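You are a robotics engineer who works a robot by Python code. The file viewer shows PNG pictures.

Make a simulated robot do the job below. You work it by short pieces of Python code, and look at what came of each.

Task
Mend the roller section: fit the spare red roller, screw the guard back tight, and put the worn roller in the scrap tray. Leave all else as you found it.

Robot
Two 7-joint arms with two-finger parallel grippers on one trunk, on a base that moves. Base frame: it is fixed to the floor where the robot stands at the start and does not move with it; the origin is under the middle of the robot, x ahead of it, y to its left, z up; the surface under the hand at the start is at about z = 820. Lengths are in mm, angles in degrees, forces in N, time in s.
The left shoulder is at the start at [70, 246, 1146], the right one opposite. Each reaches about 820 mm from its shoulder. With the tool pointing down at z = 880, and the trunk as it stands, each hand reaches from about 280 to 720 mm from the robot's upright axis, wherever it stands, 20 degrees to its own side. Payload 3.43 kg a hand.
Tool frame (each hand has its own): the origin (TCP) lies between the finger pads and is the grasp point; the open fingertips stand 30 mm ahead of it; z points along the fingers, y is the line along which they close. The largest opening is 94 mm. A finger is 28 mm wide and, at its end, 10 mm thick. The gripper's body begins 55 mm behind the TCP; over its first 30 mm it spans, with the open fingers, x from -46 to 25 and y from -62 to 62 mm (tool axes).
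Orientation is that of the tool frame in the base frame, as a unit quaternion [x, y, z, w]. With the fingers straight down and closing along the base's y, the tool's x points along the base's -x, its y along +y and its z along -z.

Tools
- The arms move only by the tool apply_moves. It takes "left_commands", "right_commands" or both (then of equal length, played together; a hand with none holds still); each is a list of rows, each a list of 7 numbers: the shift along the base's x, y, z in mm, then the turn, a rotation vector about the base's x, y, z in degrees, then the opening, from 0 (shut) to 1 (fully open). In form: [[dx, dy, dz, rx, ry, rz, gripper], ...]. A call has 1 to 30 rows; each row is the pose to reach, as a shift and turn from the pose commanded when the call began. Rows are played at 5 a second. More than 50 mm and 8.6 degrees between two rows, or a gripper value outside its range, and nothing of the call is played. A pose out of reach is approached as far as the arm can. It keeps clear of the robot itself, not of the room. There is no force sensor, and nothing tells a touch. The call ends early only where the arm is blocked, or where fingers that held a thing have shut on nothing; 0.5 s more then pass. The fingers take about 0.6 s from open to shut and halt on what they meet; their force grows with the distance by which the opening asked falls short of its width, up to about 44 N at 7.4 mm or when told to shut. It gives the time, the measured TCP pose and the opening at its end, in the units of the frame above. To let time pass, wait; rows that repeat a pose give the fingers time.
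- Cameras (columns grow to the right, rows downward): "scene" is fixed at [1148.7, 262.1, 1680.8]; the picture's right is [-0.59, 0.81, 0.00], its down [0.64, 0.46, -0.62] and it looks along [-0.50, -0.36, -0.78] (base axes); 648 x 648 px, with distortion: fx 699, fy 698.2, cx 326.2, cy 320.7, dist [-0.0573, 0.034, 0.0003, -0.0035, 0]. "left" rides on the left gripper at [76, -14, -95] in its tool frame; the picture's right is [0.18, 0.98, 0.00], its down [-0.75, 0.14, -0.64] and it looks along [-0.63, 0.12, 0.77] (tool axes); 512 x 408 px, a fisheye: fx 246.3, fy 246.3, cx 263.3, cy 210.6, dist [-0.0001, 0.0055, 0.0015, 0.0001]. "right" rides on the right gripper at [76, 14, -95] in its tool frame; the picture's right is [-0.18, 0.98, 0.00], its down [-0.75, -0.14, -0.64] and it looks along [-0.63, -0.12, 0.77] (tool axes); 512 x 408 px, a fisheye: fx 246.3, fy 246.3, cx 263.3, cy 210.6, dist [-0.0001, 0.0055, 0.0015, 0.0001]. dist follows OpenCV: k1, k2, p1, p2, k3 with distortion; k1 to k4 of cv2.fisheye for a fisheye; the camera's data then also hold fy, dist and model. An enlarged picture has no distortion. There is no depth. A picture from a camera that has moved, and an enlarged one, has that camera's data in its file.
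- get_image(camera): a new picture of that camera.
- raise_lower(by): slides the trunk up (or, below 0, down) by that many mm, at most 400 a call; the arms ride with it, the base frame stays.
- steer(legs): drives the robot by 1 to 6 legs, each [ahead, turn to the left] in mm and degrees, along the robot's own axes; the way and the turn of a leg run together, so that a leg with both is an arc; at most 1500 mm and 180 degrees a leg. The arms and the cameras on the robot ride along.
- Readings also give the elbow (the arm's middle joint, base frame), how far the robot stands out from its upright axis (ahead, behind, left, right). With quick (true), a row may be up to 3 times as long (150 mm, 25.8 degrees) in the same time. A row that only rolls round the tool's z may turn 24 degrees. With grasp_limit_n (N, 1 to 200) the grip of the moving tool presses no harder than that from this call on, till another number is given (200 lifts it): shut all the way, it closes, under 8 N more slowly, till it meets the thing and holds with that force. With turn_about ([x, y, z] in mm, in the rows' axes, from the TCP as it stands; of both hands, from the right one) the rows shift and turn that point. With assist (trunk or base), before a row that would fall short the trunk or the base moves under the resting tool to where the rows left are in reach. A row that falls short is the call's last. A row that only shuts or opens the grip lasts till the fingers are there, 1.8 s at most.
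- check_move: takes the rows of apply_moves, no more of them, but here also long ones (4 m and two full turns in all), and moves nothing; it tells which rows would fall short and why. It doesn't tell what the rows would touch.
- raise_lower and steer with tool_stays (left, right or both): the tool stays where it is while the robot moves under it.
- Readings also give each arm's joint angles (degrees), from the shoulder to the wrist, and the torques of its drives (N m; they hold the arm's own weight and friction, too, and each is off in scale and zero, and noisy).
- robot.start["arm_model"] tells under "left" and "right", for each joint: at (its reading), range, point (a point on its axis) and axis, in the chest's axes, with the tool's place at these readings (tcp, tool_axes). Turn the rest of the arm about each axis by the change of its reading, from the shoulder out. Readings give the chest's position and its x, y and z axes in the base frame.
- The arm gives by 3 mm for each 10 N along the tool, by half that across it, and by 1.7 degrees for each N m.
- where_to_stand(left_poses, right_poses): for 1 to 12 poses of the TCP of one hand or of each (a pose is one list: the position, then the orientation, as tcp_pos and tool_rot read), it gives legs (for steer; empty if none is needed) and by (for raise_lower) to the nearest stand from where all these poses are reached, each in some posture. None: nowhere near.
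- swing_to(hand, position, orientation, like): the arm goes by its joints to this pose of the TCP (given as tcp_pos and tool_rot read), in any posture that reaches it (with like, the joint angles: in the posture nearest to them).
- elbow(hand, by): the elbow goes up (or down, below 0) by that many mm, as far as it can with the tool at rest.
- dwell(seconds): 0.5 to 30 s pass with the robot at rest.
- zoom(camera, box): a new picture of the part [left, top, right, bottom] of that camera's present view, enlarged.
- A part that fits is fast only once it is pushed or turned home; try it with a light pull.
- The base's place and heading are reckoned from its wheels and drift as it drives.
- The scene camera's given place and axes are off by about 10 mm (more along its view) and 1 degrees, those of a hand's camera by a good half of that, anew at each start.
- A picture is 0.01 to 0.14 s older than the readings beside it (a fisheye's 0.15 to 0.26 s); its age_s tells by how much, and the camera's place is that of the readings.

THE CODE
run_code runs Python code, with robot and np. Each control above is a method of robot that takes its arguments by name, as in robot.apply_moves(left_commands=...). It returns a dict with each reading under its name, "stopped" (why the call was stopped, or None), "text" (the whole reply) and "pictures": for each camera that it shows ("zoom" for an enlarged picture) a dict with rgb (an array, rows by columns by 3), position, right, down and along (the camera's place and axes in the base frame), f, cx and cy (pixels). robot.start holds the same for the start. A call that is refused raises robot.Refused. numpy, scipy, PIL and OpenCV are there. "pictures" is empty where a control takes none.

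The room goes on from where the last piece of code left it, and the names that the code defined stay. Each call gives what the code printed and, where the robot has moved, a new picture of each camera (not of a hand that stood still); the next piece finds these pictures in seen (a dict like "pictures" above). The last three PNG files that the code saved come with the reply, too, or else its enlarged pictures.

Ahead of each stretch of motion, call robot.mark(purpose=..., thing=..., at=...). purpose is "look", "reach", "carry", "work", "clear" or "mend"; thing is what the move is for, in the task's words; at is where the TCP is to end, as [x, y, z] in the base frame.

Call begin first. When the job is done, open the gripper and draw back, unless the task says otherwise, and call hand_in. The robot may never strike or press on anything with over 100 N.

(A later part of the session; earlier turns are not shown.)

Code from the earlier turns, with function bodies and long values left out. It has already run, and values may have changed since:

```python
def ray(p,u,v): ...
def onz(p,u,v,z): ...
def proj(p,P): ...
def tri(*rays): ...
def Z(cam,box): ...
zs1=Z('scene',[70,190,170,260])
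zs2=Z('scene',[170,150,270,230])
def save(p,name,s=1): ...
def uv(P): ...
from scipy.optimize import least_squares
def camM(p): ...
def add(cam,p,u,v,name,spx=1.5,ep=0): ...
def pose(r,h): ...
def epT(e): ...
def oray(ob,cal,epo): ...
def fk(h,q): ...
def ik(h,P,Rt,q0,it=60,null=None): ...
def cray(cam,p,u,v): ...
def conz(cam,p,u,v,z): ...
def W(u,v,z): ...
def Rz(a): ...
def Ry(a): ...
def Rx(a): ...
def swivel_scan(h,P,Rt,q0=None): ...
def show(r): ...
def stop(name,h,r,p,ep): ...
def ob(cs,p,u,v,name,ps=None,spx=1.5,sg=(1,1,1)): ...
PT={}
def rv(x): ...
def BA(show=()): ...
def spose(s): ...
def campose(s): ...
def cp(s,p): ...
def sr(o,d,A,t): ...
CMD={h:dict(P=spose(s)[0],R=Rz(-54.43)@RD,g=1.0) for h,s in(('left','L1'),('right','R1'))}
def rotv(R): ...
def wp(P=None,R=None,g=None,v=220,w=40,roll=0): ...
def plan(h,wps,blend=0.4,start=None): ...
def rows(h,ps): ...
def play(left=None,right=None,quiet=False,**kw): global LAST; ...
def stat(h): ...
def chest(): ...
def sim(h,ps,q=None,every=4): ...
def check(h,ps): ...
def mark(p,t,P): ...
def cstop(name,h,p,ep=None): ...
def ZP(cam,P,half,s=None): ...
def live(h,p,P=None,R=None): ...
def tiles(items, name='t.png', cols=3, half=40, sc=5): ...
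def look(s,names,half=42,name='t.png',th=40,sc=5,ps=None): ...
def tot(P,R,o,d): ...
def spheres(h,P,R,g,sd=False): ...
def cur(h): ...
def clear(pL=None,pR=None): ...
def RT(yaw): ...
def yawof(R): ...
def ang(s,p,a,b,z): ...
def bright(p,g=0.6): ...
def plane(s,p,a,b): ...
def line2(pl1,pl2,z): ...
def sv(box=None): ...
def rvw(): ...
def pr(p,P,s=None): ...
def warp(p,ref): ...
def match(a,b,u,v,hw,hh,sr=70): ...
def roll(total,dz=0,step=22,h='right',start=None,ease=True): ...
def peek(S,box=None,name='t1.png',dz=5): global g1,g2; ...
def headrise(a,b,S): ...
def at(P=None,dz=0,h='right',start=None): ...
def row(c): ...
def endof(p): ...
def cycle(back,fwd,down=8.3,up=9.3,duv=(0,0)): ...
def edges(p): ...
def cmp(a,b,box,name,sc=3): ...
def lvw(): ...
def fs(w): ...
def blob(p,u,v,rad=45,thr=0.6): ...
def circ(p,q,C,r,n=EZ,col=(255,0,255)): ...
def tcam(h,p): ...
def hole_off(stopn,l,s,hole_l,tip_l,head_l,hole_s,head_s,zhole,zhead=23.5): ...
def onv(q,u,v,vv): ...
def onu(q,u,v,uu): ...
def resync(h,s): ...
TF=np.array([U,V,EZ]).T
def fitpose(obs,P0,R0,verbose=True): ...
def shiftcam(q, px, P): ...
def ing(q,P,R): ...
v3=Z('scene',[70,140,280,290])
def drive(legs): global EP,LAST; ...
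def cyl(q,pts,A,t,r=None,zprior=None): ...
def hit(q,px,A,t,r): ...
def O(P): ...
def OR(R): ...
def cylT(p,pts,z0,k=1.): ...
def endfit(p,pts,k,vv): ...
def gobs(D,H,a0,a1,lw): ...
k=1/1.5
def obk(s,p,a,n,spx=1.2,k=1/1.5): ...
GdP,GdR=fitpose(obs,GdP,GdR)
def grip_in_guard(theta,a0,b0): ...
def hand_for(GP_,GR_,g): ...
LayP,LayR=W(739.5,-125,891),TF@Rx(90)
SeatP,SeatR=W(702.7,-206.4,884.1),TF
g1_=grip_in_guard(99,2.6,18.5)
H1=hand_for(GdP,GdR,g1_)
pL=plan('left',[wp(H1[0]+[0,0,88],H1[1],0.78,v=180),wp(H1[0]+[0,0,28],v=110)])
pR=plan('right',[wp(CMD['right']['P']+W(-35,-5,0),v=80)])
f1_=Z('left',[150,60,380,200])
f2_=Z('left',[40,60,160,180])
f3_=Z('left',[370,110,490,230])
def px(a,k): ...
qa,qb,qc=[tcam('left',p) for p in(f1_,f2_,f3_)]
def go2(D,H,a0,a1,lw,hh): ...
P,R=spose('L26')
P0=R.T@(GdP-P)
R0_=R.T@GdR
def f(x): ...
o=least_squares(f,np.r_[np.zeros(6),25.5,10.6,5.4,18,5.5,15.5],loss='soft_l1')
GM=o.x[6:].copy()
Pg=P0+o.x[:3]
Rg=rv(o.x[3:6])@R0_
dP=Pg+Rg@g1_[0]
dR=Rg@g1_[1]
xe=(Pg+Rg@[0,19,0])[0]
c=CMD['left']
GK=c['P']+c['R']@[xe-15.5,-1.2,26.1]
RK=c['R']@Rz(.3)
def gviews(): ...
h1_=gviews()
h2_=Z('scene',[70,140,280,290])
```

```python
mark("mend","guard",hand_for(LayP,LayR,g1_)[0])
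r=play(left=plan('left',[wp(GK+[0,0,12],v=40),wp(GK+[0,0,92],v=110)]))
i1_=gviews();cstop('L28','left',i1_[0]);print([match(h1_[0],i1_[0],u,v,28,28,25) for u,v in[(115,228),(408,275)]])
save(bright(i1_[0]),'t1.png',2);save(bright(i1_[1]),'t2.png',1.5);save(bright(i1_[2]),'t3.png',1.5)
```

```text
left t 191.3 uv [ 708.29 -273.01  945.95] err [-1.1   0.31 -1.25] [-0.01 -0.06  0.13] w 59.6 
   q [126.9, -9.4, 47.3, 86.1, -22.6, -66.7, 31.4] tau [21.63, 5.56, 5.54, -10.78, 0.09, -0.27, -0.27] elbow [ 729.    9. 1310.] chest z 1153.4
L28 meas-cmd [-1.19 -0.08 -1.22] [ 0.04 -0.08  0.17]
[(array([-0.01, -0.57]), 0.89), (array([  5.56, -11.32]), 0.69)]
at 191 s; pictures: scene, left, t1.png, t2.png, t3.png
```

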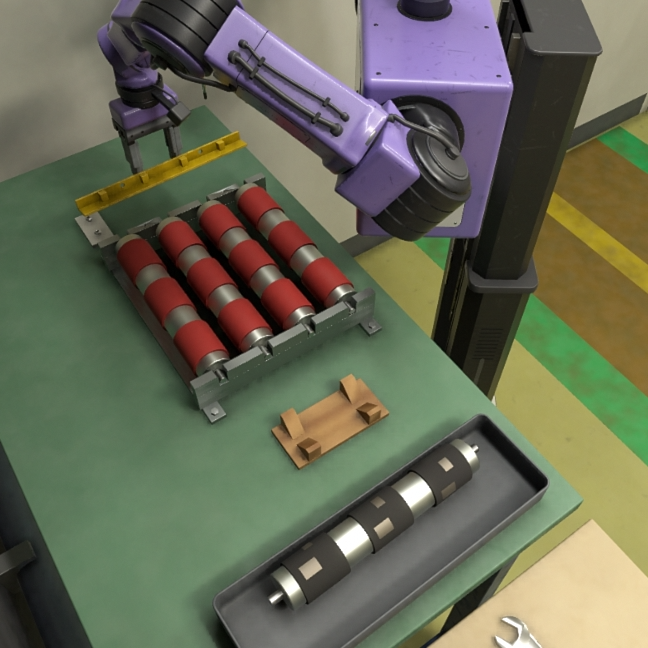

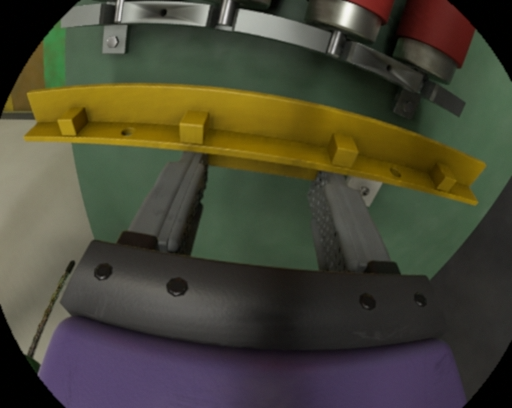

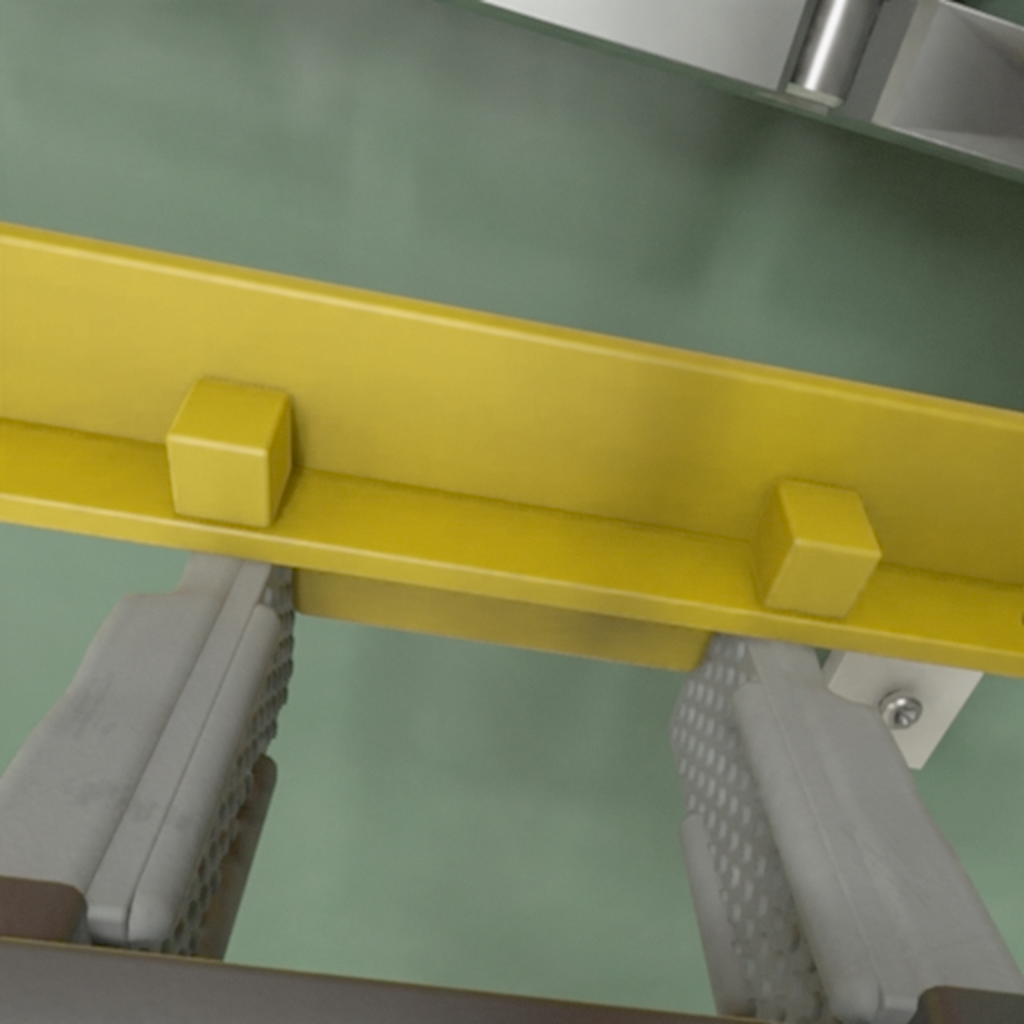

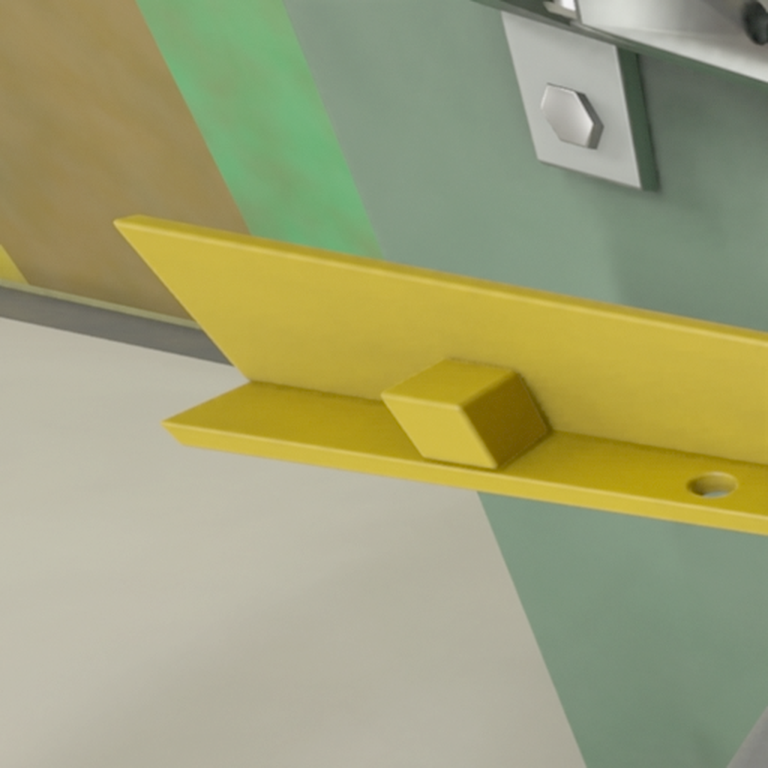

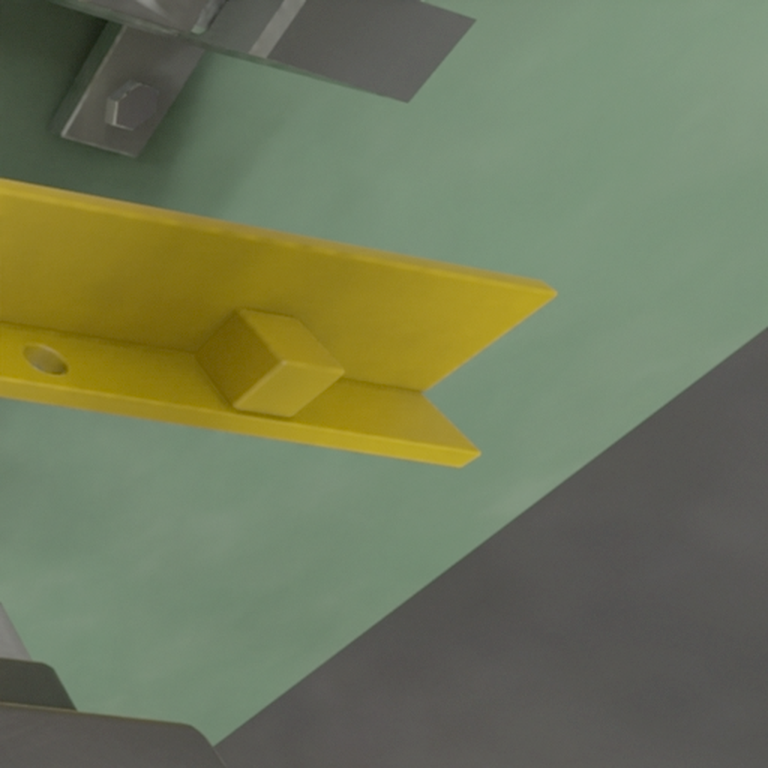

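```python
D,H,a0,a1,lw,hh=GM
qa,qb,qc=[tcam('left',p) for p in i1_]
obs=[(qa,px(a,.5),m,1) for a,m in[((200,378),(-36-lw,a0,-3-H)),((290,393),(-36+lw,a0,-3-H)),((166,435),(-36-lw,a1,-3-H)),((267,451),(-36+lw,a1,-3-H)),((175,513),(-36-lw,a1,-3)),((270,528),(-36+lw,a1,-3)),((780,479),(36-lw,a0,-3-H)),((857,492),(36+lw,a0,-3-H)),((797,539),(36-lw,a1,-3-H)),((882,553),(36+lw,a1,-3-H)),((764,605),(36-lw,a1,-3)),((844,618),(36+lw,a1,-3))]]
obs+=[(qb,px(a,k),m,1.5) for a,m in[((111,221),(-150,3,-D)),((250,380),(-150,3,-3)),((160,423),(-150,19,-3)),((183,444),(-150,19,0)),((712,484),(-72,12,-3)),((380,396),(-108-lw,a1,-3-H)),((459,406),(-108+lw,a1,-3-H))]]
obs+=[(qc,px(a,k),m,1.5) for a,m in[((558,293),(150,3,-D)),((423,392),(150,3,-3)),((482,453),(150,19,-3)),((461,468),(150,19,0)),((45,359),(72,12,-3)),((283,362),(108-lw,a1,-3-H)),((346,372),(108+lw,a1,-3-H))]]
Pg,Rg=fitpose(obs,Pg-[1,-1.2,26.1],Rg);print(Pg,Rg)
gin=(-Rg.T@Pg,Rg.T)
LayP=W(739.3,-134,890.6);HL=hand_for(LayP,LayR,gin);OFF3=W(-1.1,0.3,-0.8);HL=(HL[0]-OFF3,HL[1])
p=plan('left',[wp(HL[0]+[0,0,22],HL[1],v=130,w=25),wp(HL[0],v=30)]);sim('left',p,every=20)
print([round(min((P+R@(Pg+Rg@m))[2] for m in[(s*150,0,b) for s in(1,-1) for b in(0,-25)]+[(0,0,16)])) for P,R,g in p])
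r=play(left=p)
j1_=gviews();cstop('L29','left',j1_[0]);j2_=Z('scene',[70,140,280,290]);print([match(i1_[0],j1_[0],u,v,28,28,25) for u,v in[(115,228),(408,275)]])
save(j2_,'t1.png',1.5)
```

```text
res [-2.  -0.1 -1.5  0.3  1.3 -0.1 -0.1  0.1  2.2  0.8  0.1  0.5  0.3  0.1  1.4  0.5 -0.3  0.2 -0.5  0.2 -0.9  0.7 -1.4  0.4  0.4 -0.3  0.5 -1.5 -0.8  0.2 -2.3
 -0.9  0.5  0.   0.9 -1.   0.5  0.4  0.7 -0.3 -0.6 -1.9  0.2  0.5  1.2 -1.2  0.1 -0.4  0.3 -0.6 -0.8 -0.6]
[19.32 -0.09 29.93] [[ 0.   -0.21 -0.98]
 [ 1.   -0.    0.  ]
 [-0.   -0.98  0.21]]
0 [128.  -8.  47.  88. -24. -65.  31.] 0.0 elbow [ 734.   16. 1311.] wrist [ 706. -269. 1136.]
10 [139.  13.  36. 122. -49. -34.  25.] 0.0 elbow [ 773.  121. 1353.] wrist [ 744. -110. 1111.]
[913, 913, 913, 913, 913, 912, 909, 903, 897, 893, 891]
left t 194.0 uv [ 744.05 -148.83  924.66] err [-1.96  2.45  0.44] [ 0.27 -0.07  0.43] w 59.6 
   q [139.2, 12.2, 35.6, 122.1, -49.1, -33.5, 25.7] tau [16.47, 0.63, 3.35, -6.48, -0.06, 0.17, -0.2] elbow [ 771.  117. 1357.] chest z 1153.7
L29 meas-cmd [-1.77  1.8   1.01] [ 0.24 -0.07  0.44]
[(array([-0.27,  1.77]), 0.9), (array([0.32, 1.07]), 0.93)]
at 194 s; pictures: scene, left, t1.png
```

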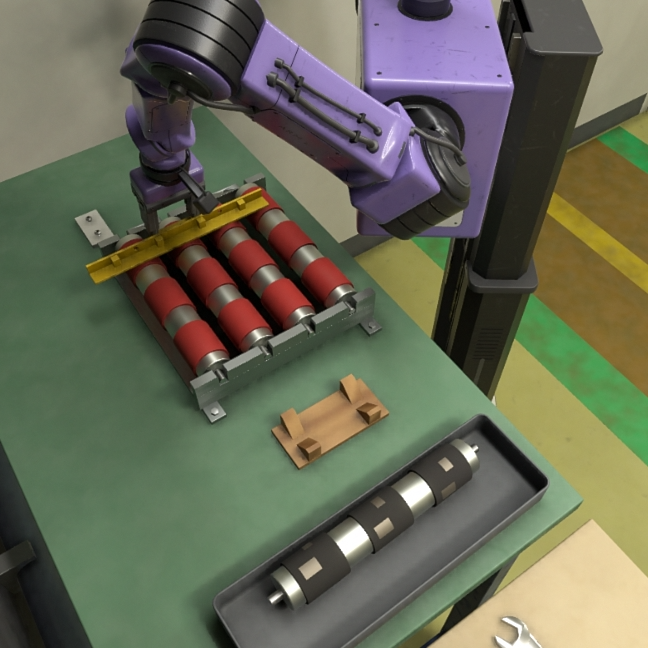

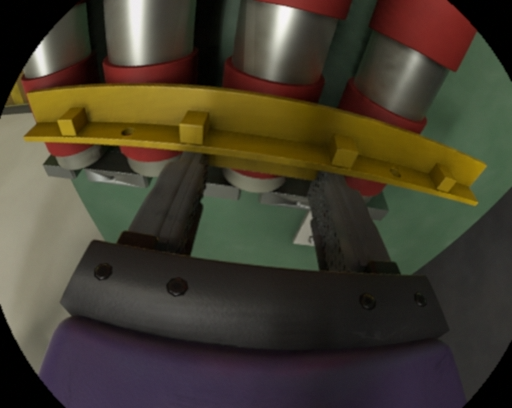

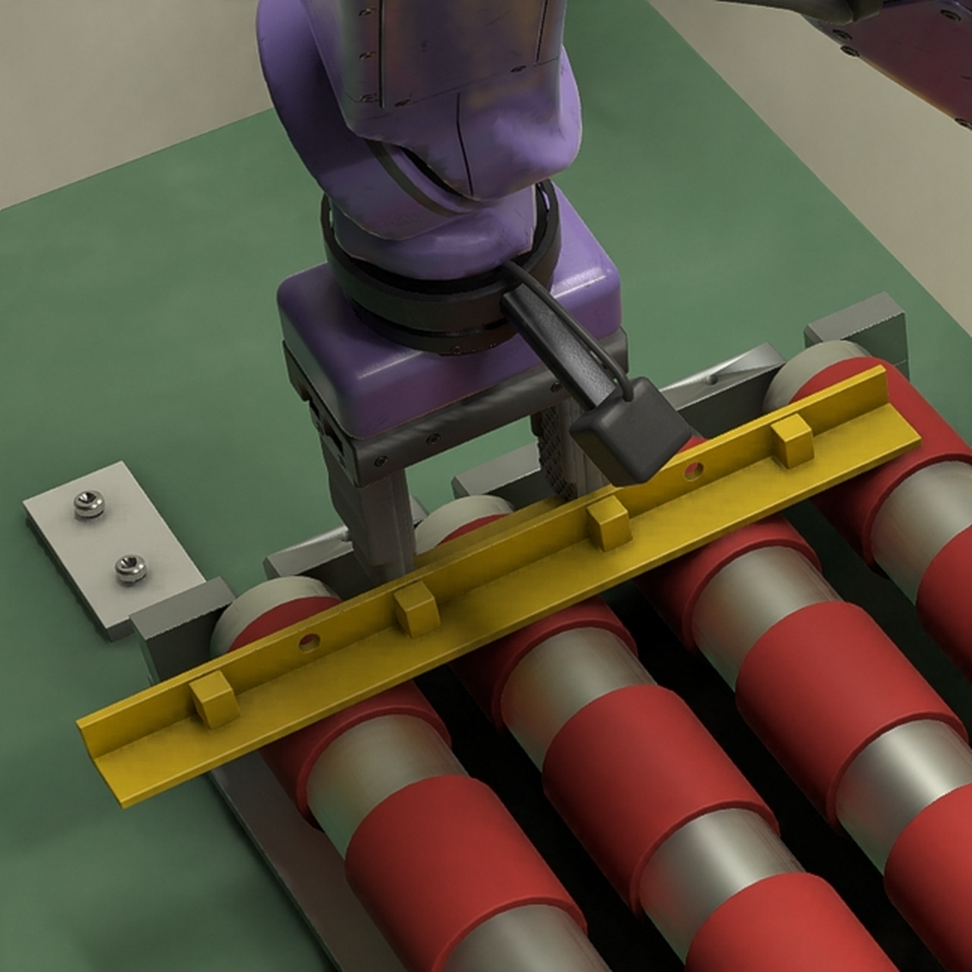

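```python
c=CMD['left'];LP=c['P']+c['R']@Pg+[0,0,1.2];LR=c['R']@Rg   # guard in command coordinates (pressed 1.2 mm)
def byC1(theta,a,b):
    t=np.radians(theta);return grip_in_guard(theta,a-14*np.cos(t),b+14*np.sin(t))
def hf(P,R,g): return P+R@g[0],R@g[1]
TH=45
wps=[wp(*hf(LP,LR,byC1(t,a,b)),w=35) for t,a,b in[(90,2,5.5),(75,3,5.5),(60,3,5),(TH,3,3.2)]]
p=[(c['P'],c['R'],.715)]+plan('left',wps,start=dict(c,g=.715))
g2_=byC1(TH,3,2.5)
p2=plan('left',[wp(p[-1][0]+[0,0,45]),wp(*hand_for(SeatP+[0,0,45],SeatR,g2_)),wp(*hand_for(SeatP,SeatR,g2_))],start=endof(p))
check('left',p+p2);clear(p+p2);sim('left',p+p2,every=3)
```

```text
every row is in reach
hand gap [193, 188, 171, 152, 135, 122, 110, 105, 104, 107, 113, 116, 107, 92, 79, 76, 79, 87, 99, 115, 133, 151, 171, 184, 192, 205, 205, 206]
0 [139.  13.  36. 122. -49. -34.  25.] 0.0 elbow [ 772.  121. 1353.] wrist [ 745. -110. 1111.]
3 [134.   8.  40. 112. -35. -53.  25.] 0.0 elbow [ 770.   89. 1339.] wrist [ 744. -159. 1115.]
6 [127.  -4.  40.  94. -17. -79.  27.] 0.0 elbow [ 752.   31. 1309.] wrist [ 743. -230. 1098.]
9 [ 118.  -16.   36.   76.    0. -106.   33.] 0.0 elbow [ 727.  -21. 1262.] wrist [ 743. -288. 1060.]
12 [ 116.  -19.   33.   70.    8. -117.   37.] 0.0 elbow [ 716.  -34. 1248.] wrist [ 743. -305. 1053.]
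15 [ 127.  -11.   40.   84.   -2. -100.   32.] 0.0 elbow [ 729.    6. 1304.] wrist [ 737. -273. 1117.]
18 [134.   2.  44. 103. -22. -68.  26.] 0.0 elbow [ 750.   65. 1342.] wrist [ 728. -206. 1145.]
21 [141.  10.  41. 119. -44. -35.  27.] 0.0 elbow [ 755.  113. 1366.] wrist [ 719. -136. 1143.]
24 [159. -12.  26. 132. -62.  23.  28.] 0.0 elbow [ 635.   70. 1406.] wrist [ 710.  -74. 1112.]
27 [151. -23.  22. 132. -49.  44.   8.] 0.0 elbow [ 627.   16. 1370.] wrist [ 707.  -59. 1053.]
at 194 s; pictures: scene
```

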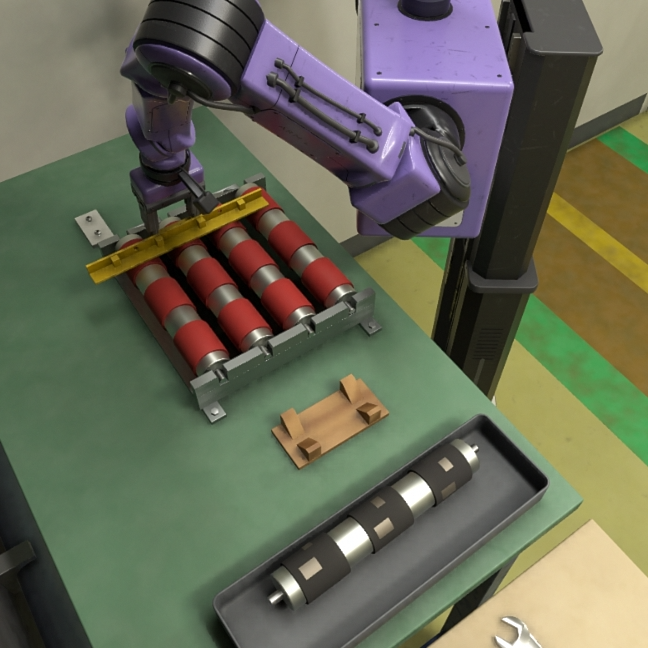

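```python
mark("mend","guard",p[-1][0])
r=play(left=p)
k2_=Z('scene',[70,140,280,290]);print(match(j2_,k2_,85,505,35,35,25),match(j2_,k2_,585,270,30,30,25))
k1_=gviews();cstop('L30','left',k1_[0])
save(bright(k1_[0]),'t1.png',2);save(k2_,'t2.png',1.5)
```

```text
left t 197.1 uv [ 743.85 -171.09  907.62] err [-2.03 -0.84 -0.42] [-0.07 -0.47 -0.1 ] w 67.1 
   q [111.6, -16.2, 38.1, 69.9, 2.1, -118.7, 42.0] tau [22.32, 3.31, 3.05, -8.67, -0.41, -0.63, -0.24] elbow [ 735.  -30. 1231.] chest z 1153.8
(array([ 5.27, -0.55]), 0.92) (array([ 2.96, -1.79]), 0.95)
L30 meas-cmd [-1.62 -1.29 -0.83] [-0.06 -0.44 -0.12]
at 197 s; pictures: scene, left, t1.png, t2.png
```

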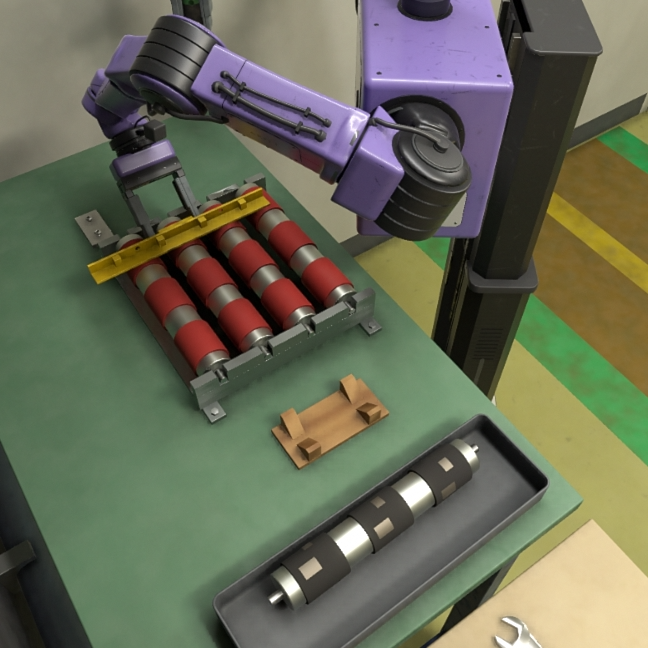

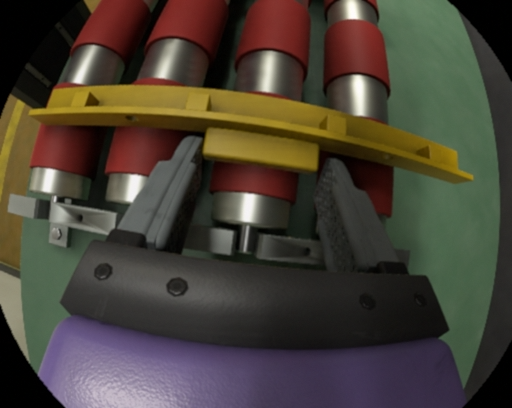

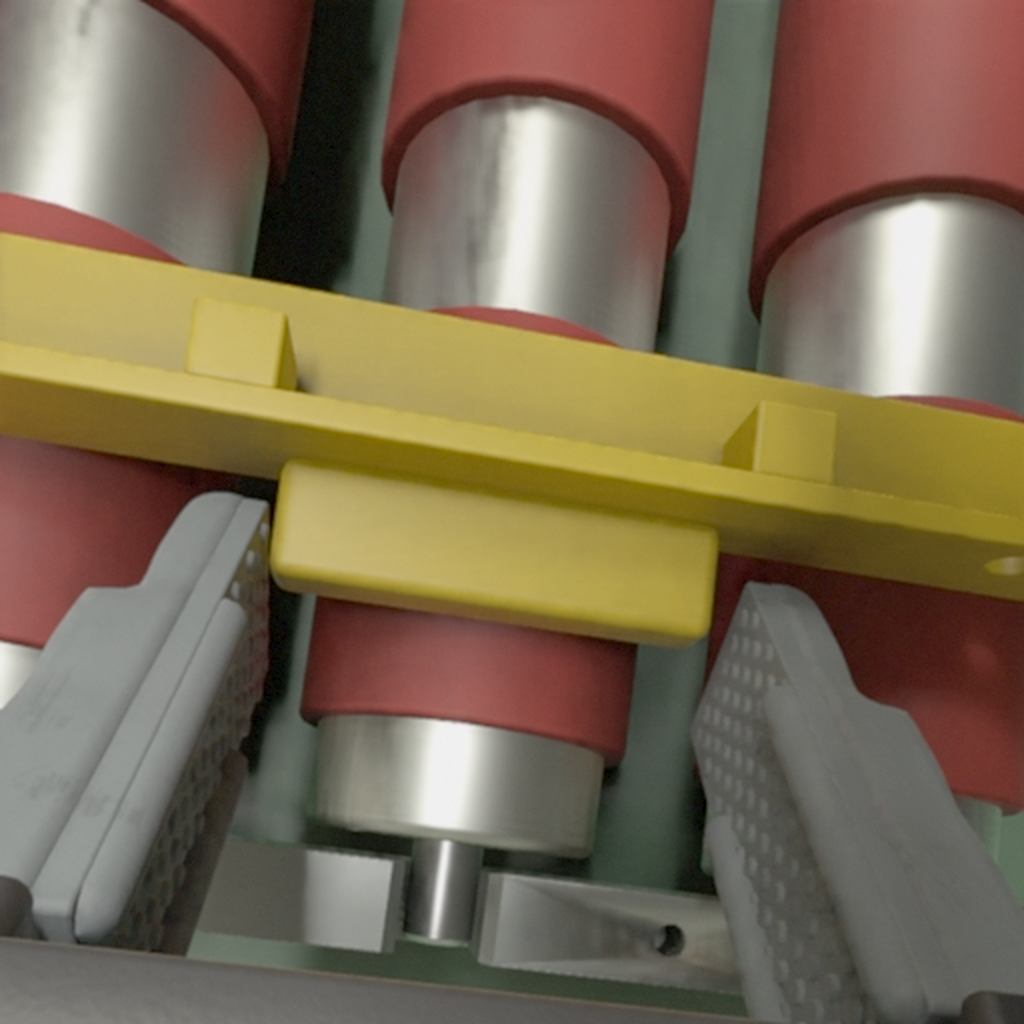

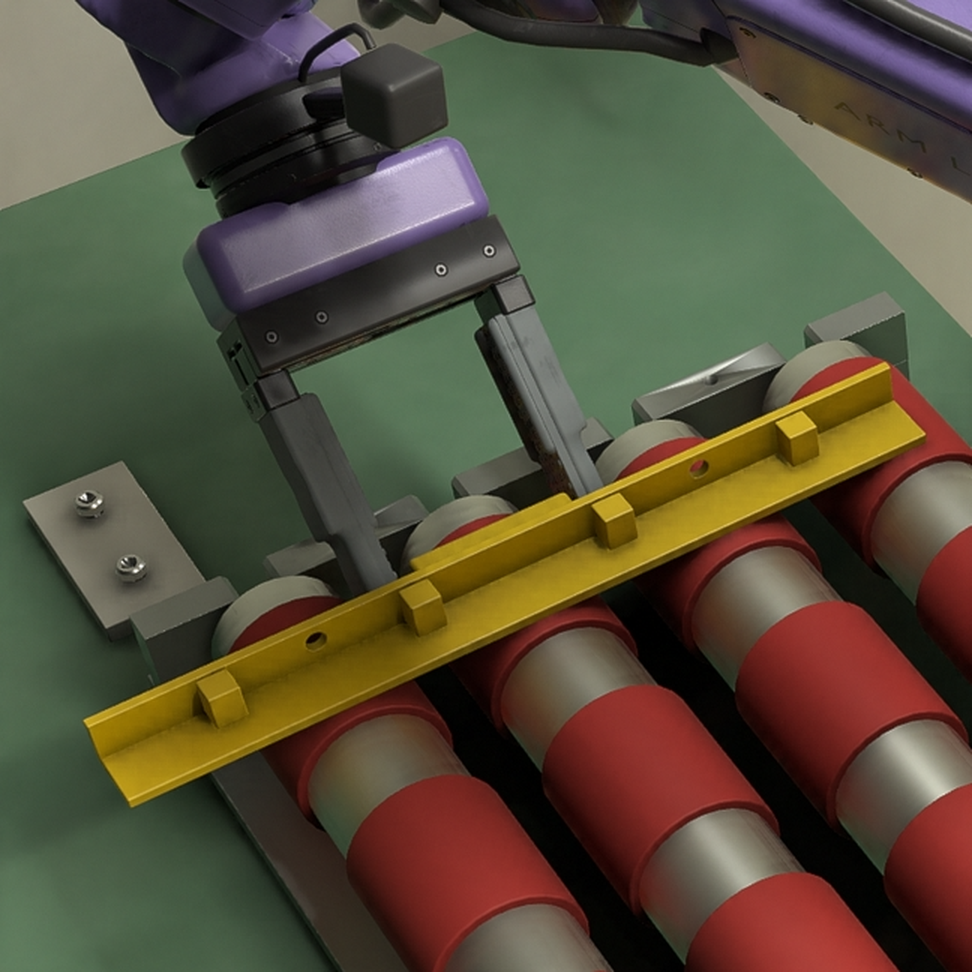

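```python
qa=tcam('left',k1_[0]);qf=tcam('left',seen['left'])
obs=[(qa,px(a,.5),m,1) for a,m in[((196,297),(-36-lw,a1,-3-H)),((286,312),(-36+lw,a1,-3-H)),((757,401),(36-lw,a1,-3-H)),((836,414),(36+lw,a1,-3-H)),((282,458),(-30,10,0)),((719,531),(30,10,0)),((268,573),(-30,10,hh)),((712,637),(30,10,hh)),((1005,566),(72,12,0))]]
obs+=[(qf,np.array(a),m,.4) for a,m in[((28.5,114),(-150,19,0)),((474,177.5),(150,19,0))]]
g=byC1(45,3,3.2);Pg2,Rg2=fitpose(obs,-g[1].T@g[0],g[1].T)
print(Pg2,rotv(Rg2@g[1]),'C1 in guard',Rg2.T@(np.array([14,0,31])-Pg2))
g2_=byC1(45,3,2.2);print('move',Pg2+Rg2@g2_[0])
```

```text
res [ 0.6  1.6 -0.8  2.   0.5  0.6 -1.   1.   0.2 -5.9  2.  -5.8 -1.4 -2.8 -0.4 -1.1  4.3 -2.1 -0.2  0.5 -0.6  5.2]
[15.3  -2.5  36.48] [ 0.28  0.67 -0.14] C1 in guard [2.47 3.02 4.77]
move [ 1.45 -2.3   1.96]
at 197 s; pictures: none, as the robot has not moved
```

```python
c=CMD['left'];G3=c['P']+c['R']@[1.3,-1.5,1.6];R3_=c['R']
r=play(left=[(G3,R3_,.715),(G3,R3_,0.)])
assert 57<r['left_gripper_width']<61
l1_=gviews()
g2_=byC1(45,3,2.6);HS=hand_for(SeatP+W(0,-2,32),SeatR,g2_);HS=(HS[0]-OFF3,HS[1])
wps=[wp(G3+[0,0,42],v=80)]
for s in(1/3,2/3):
    Pm=(1-s)*(LayP+[0,0,45])+s*(SeatP+[0,0,50]);wps.append(wp(*hand_for(Pm,TF@Rx(90*(1-s)),g2_),w=33))
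wps+=[wp(HS[0]+[0,0,14],HS[1],w=28),wp(HS[0],v=50)]
p=plan('left',wps)
mark("mend","guard",hand_for(SeatP,SeatR,g2_)[0])
r=play(left=p)
m1_=gviews();cstop('L31','left',m1_[0]);m2_=Z('scene',[70,120,300,290])
save(bright(m1_[0]),'t1.png',2);save(m2_,'t2.png',1.5);cmp(l1_[0],m1_[0],[0,100,512,400],'t3.png',2)
```

```text
left t 198.6 uv [ 742.36 -169.03  907.41] err [-1.73 -0.35 -1.41] [-0.02 -0.59 -0.25] w 59.5 
   q [111.0, -15.0, 39.7, 70.9, 0.4, -118.9, 43.5] tau [23.13, 2.53, 4.32, -7.92, 0.27, -0.39, -0.19] elbow [ 737.  -29. 1231.] chest z 1155.2
left t 203.4 uv [ 707.09 -195.21  951.32] err [-1.52  1.93 -0.62] [-0.01  0.04  0.6 ] w 59.5 
   q [118.4, 35.3, 50.9, 134.2, -131.2, -36.4, 85.4] tau [18.23, -1.53, 9.25, -4.1, -0.46, -0.05, -0.15] elbow [ 848.  191. 1257.] chest z 1153.5
L31 meas-cmd [-1.3   1.47 -1.35] [0.04 0.   0.53]
at 203 s; pictures: scene, left, t1.png, t2.png, t3.png
```

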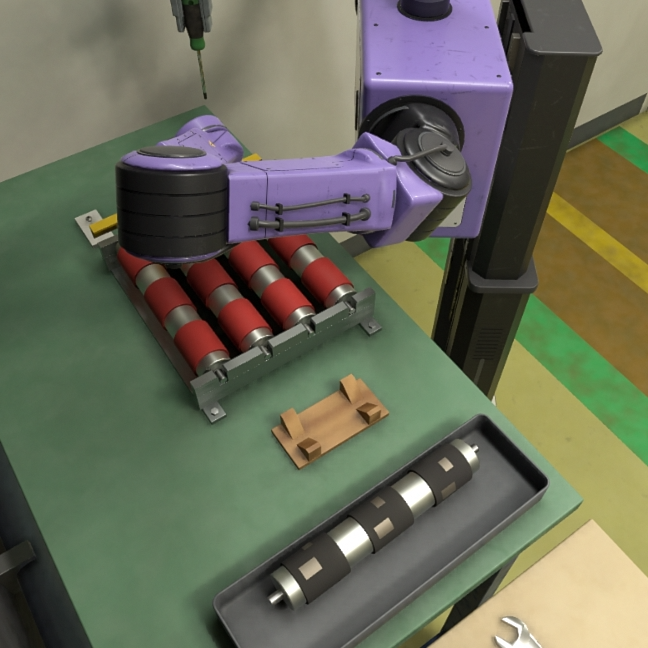

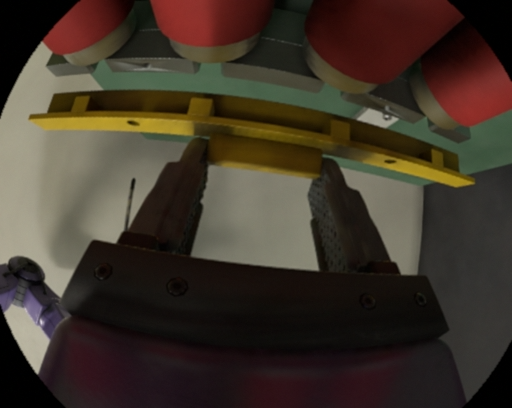

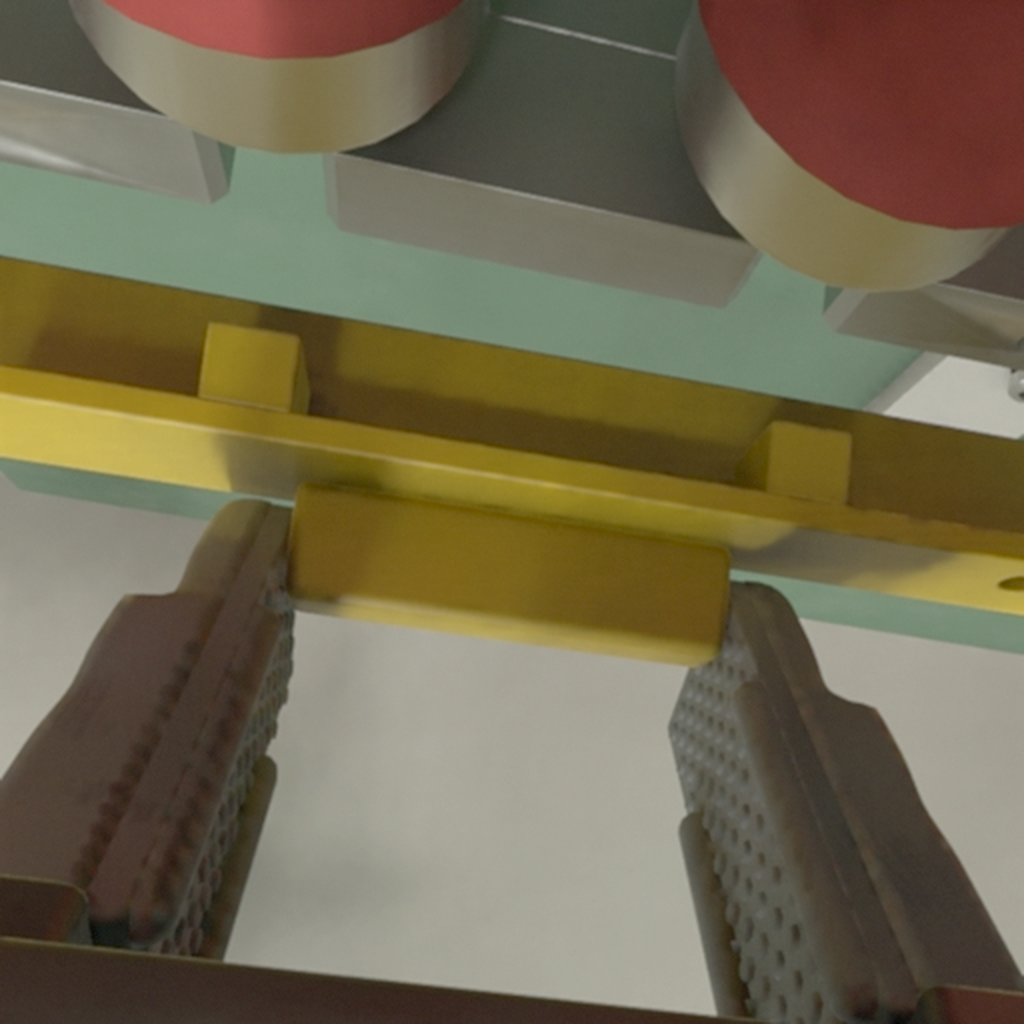

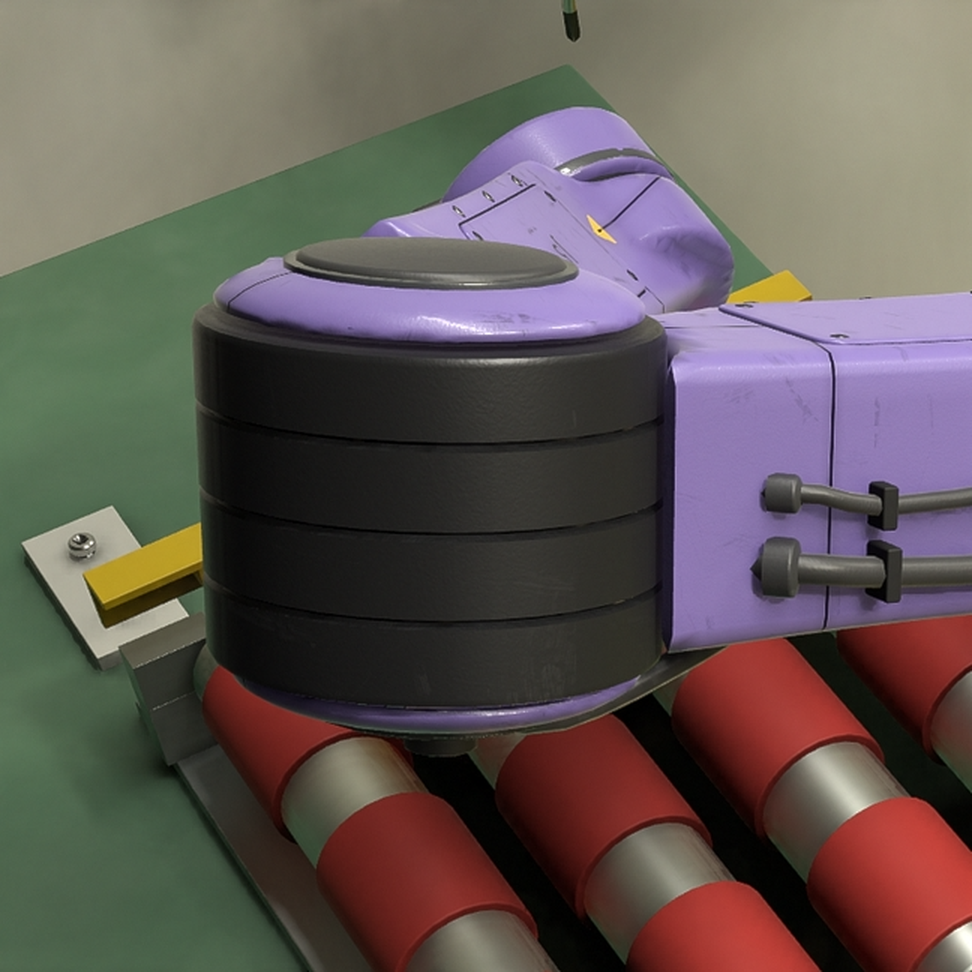

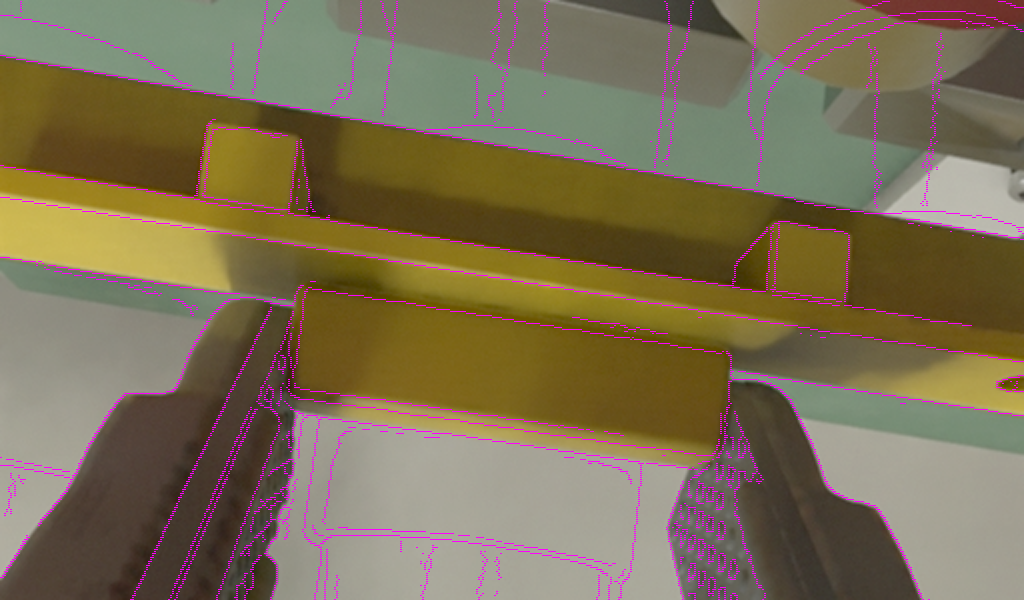

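```python
n1_=Z('left',[22,35,162,145]);n2_=Z('left',[350,80,485,195]);n3_=Z('scene',[60,180,168,288]);n4_=Z('scene',[200,110,308,218])
save(bright(n1_,.5),'t1.png',2);save(bright(n2_,.5),'t2.png',2)
tiles([(bright(n3_),*pr(n3_,PT['gFL']+[0,0,22]),'far'),(bright(n4_),*pr(n4_,PT['gNL']+[0,0,32]),'near'),(bright(warp(zs1,n3_)),*pr(n3_,PT['gFL']),'far0'),(bright(warp(zs2,n4_)),*pr(n4_,PT['gNL']),'near0')],'t3.png',cols=2,half=80,sc=4)
```

```text
at 203 s; pictures: t1.png, t2.png, t3.png
```

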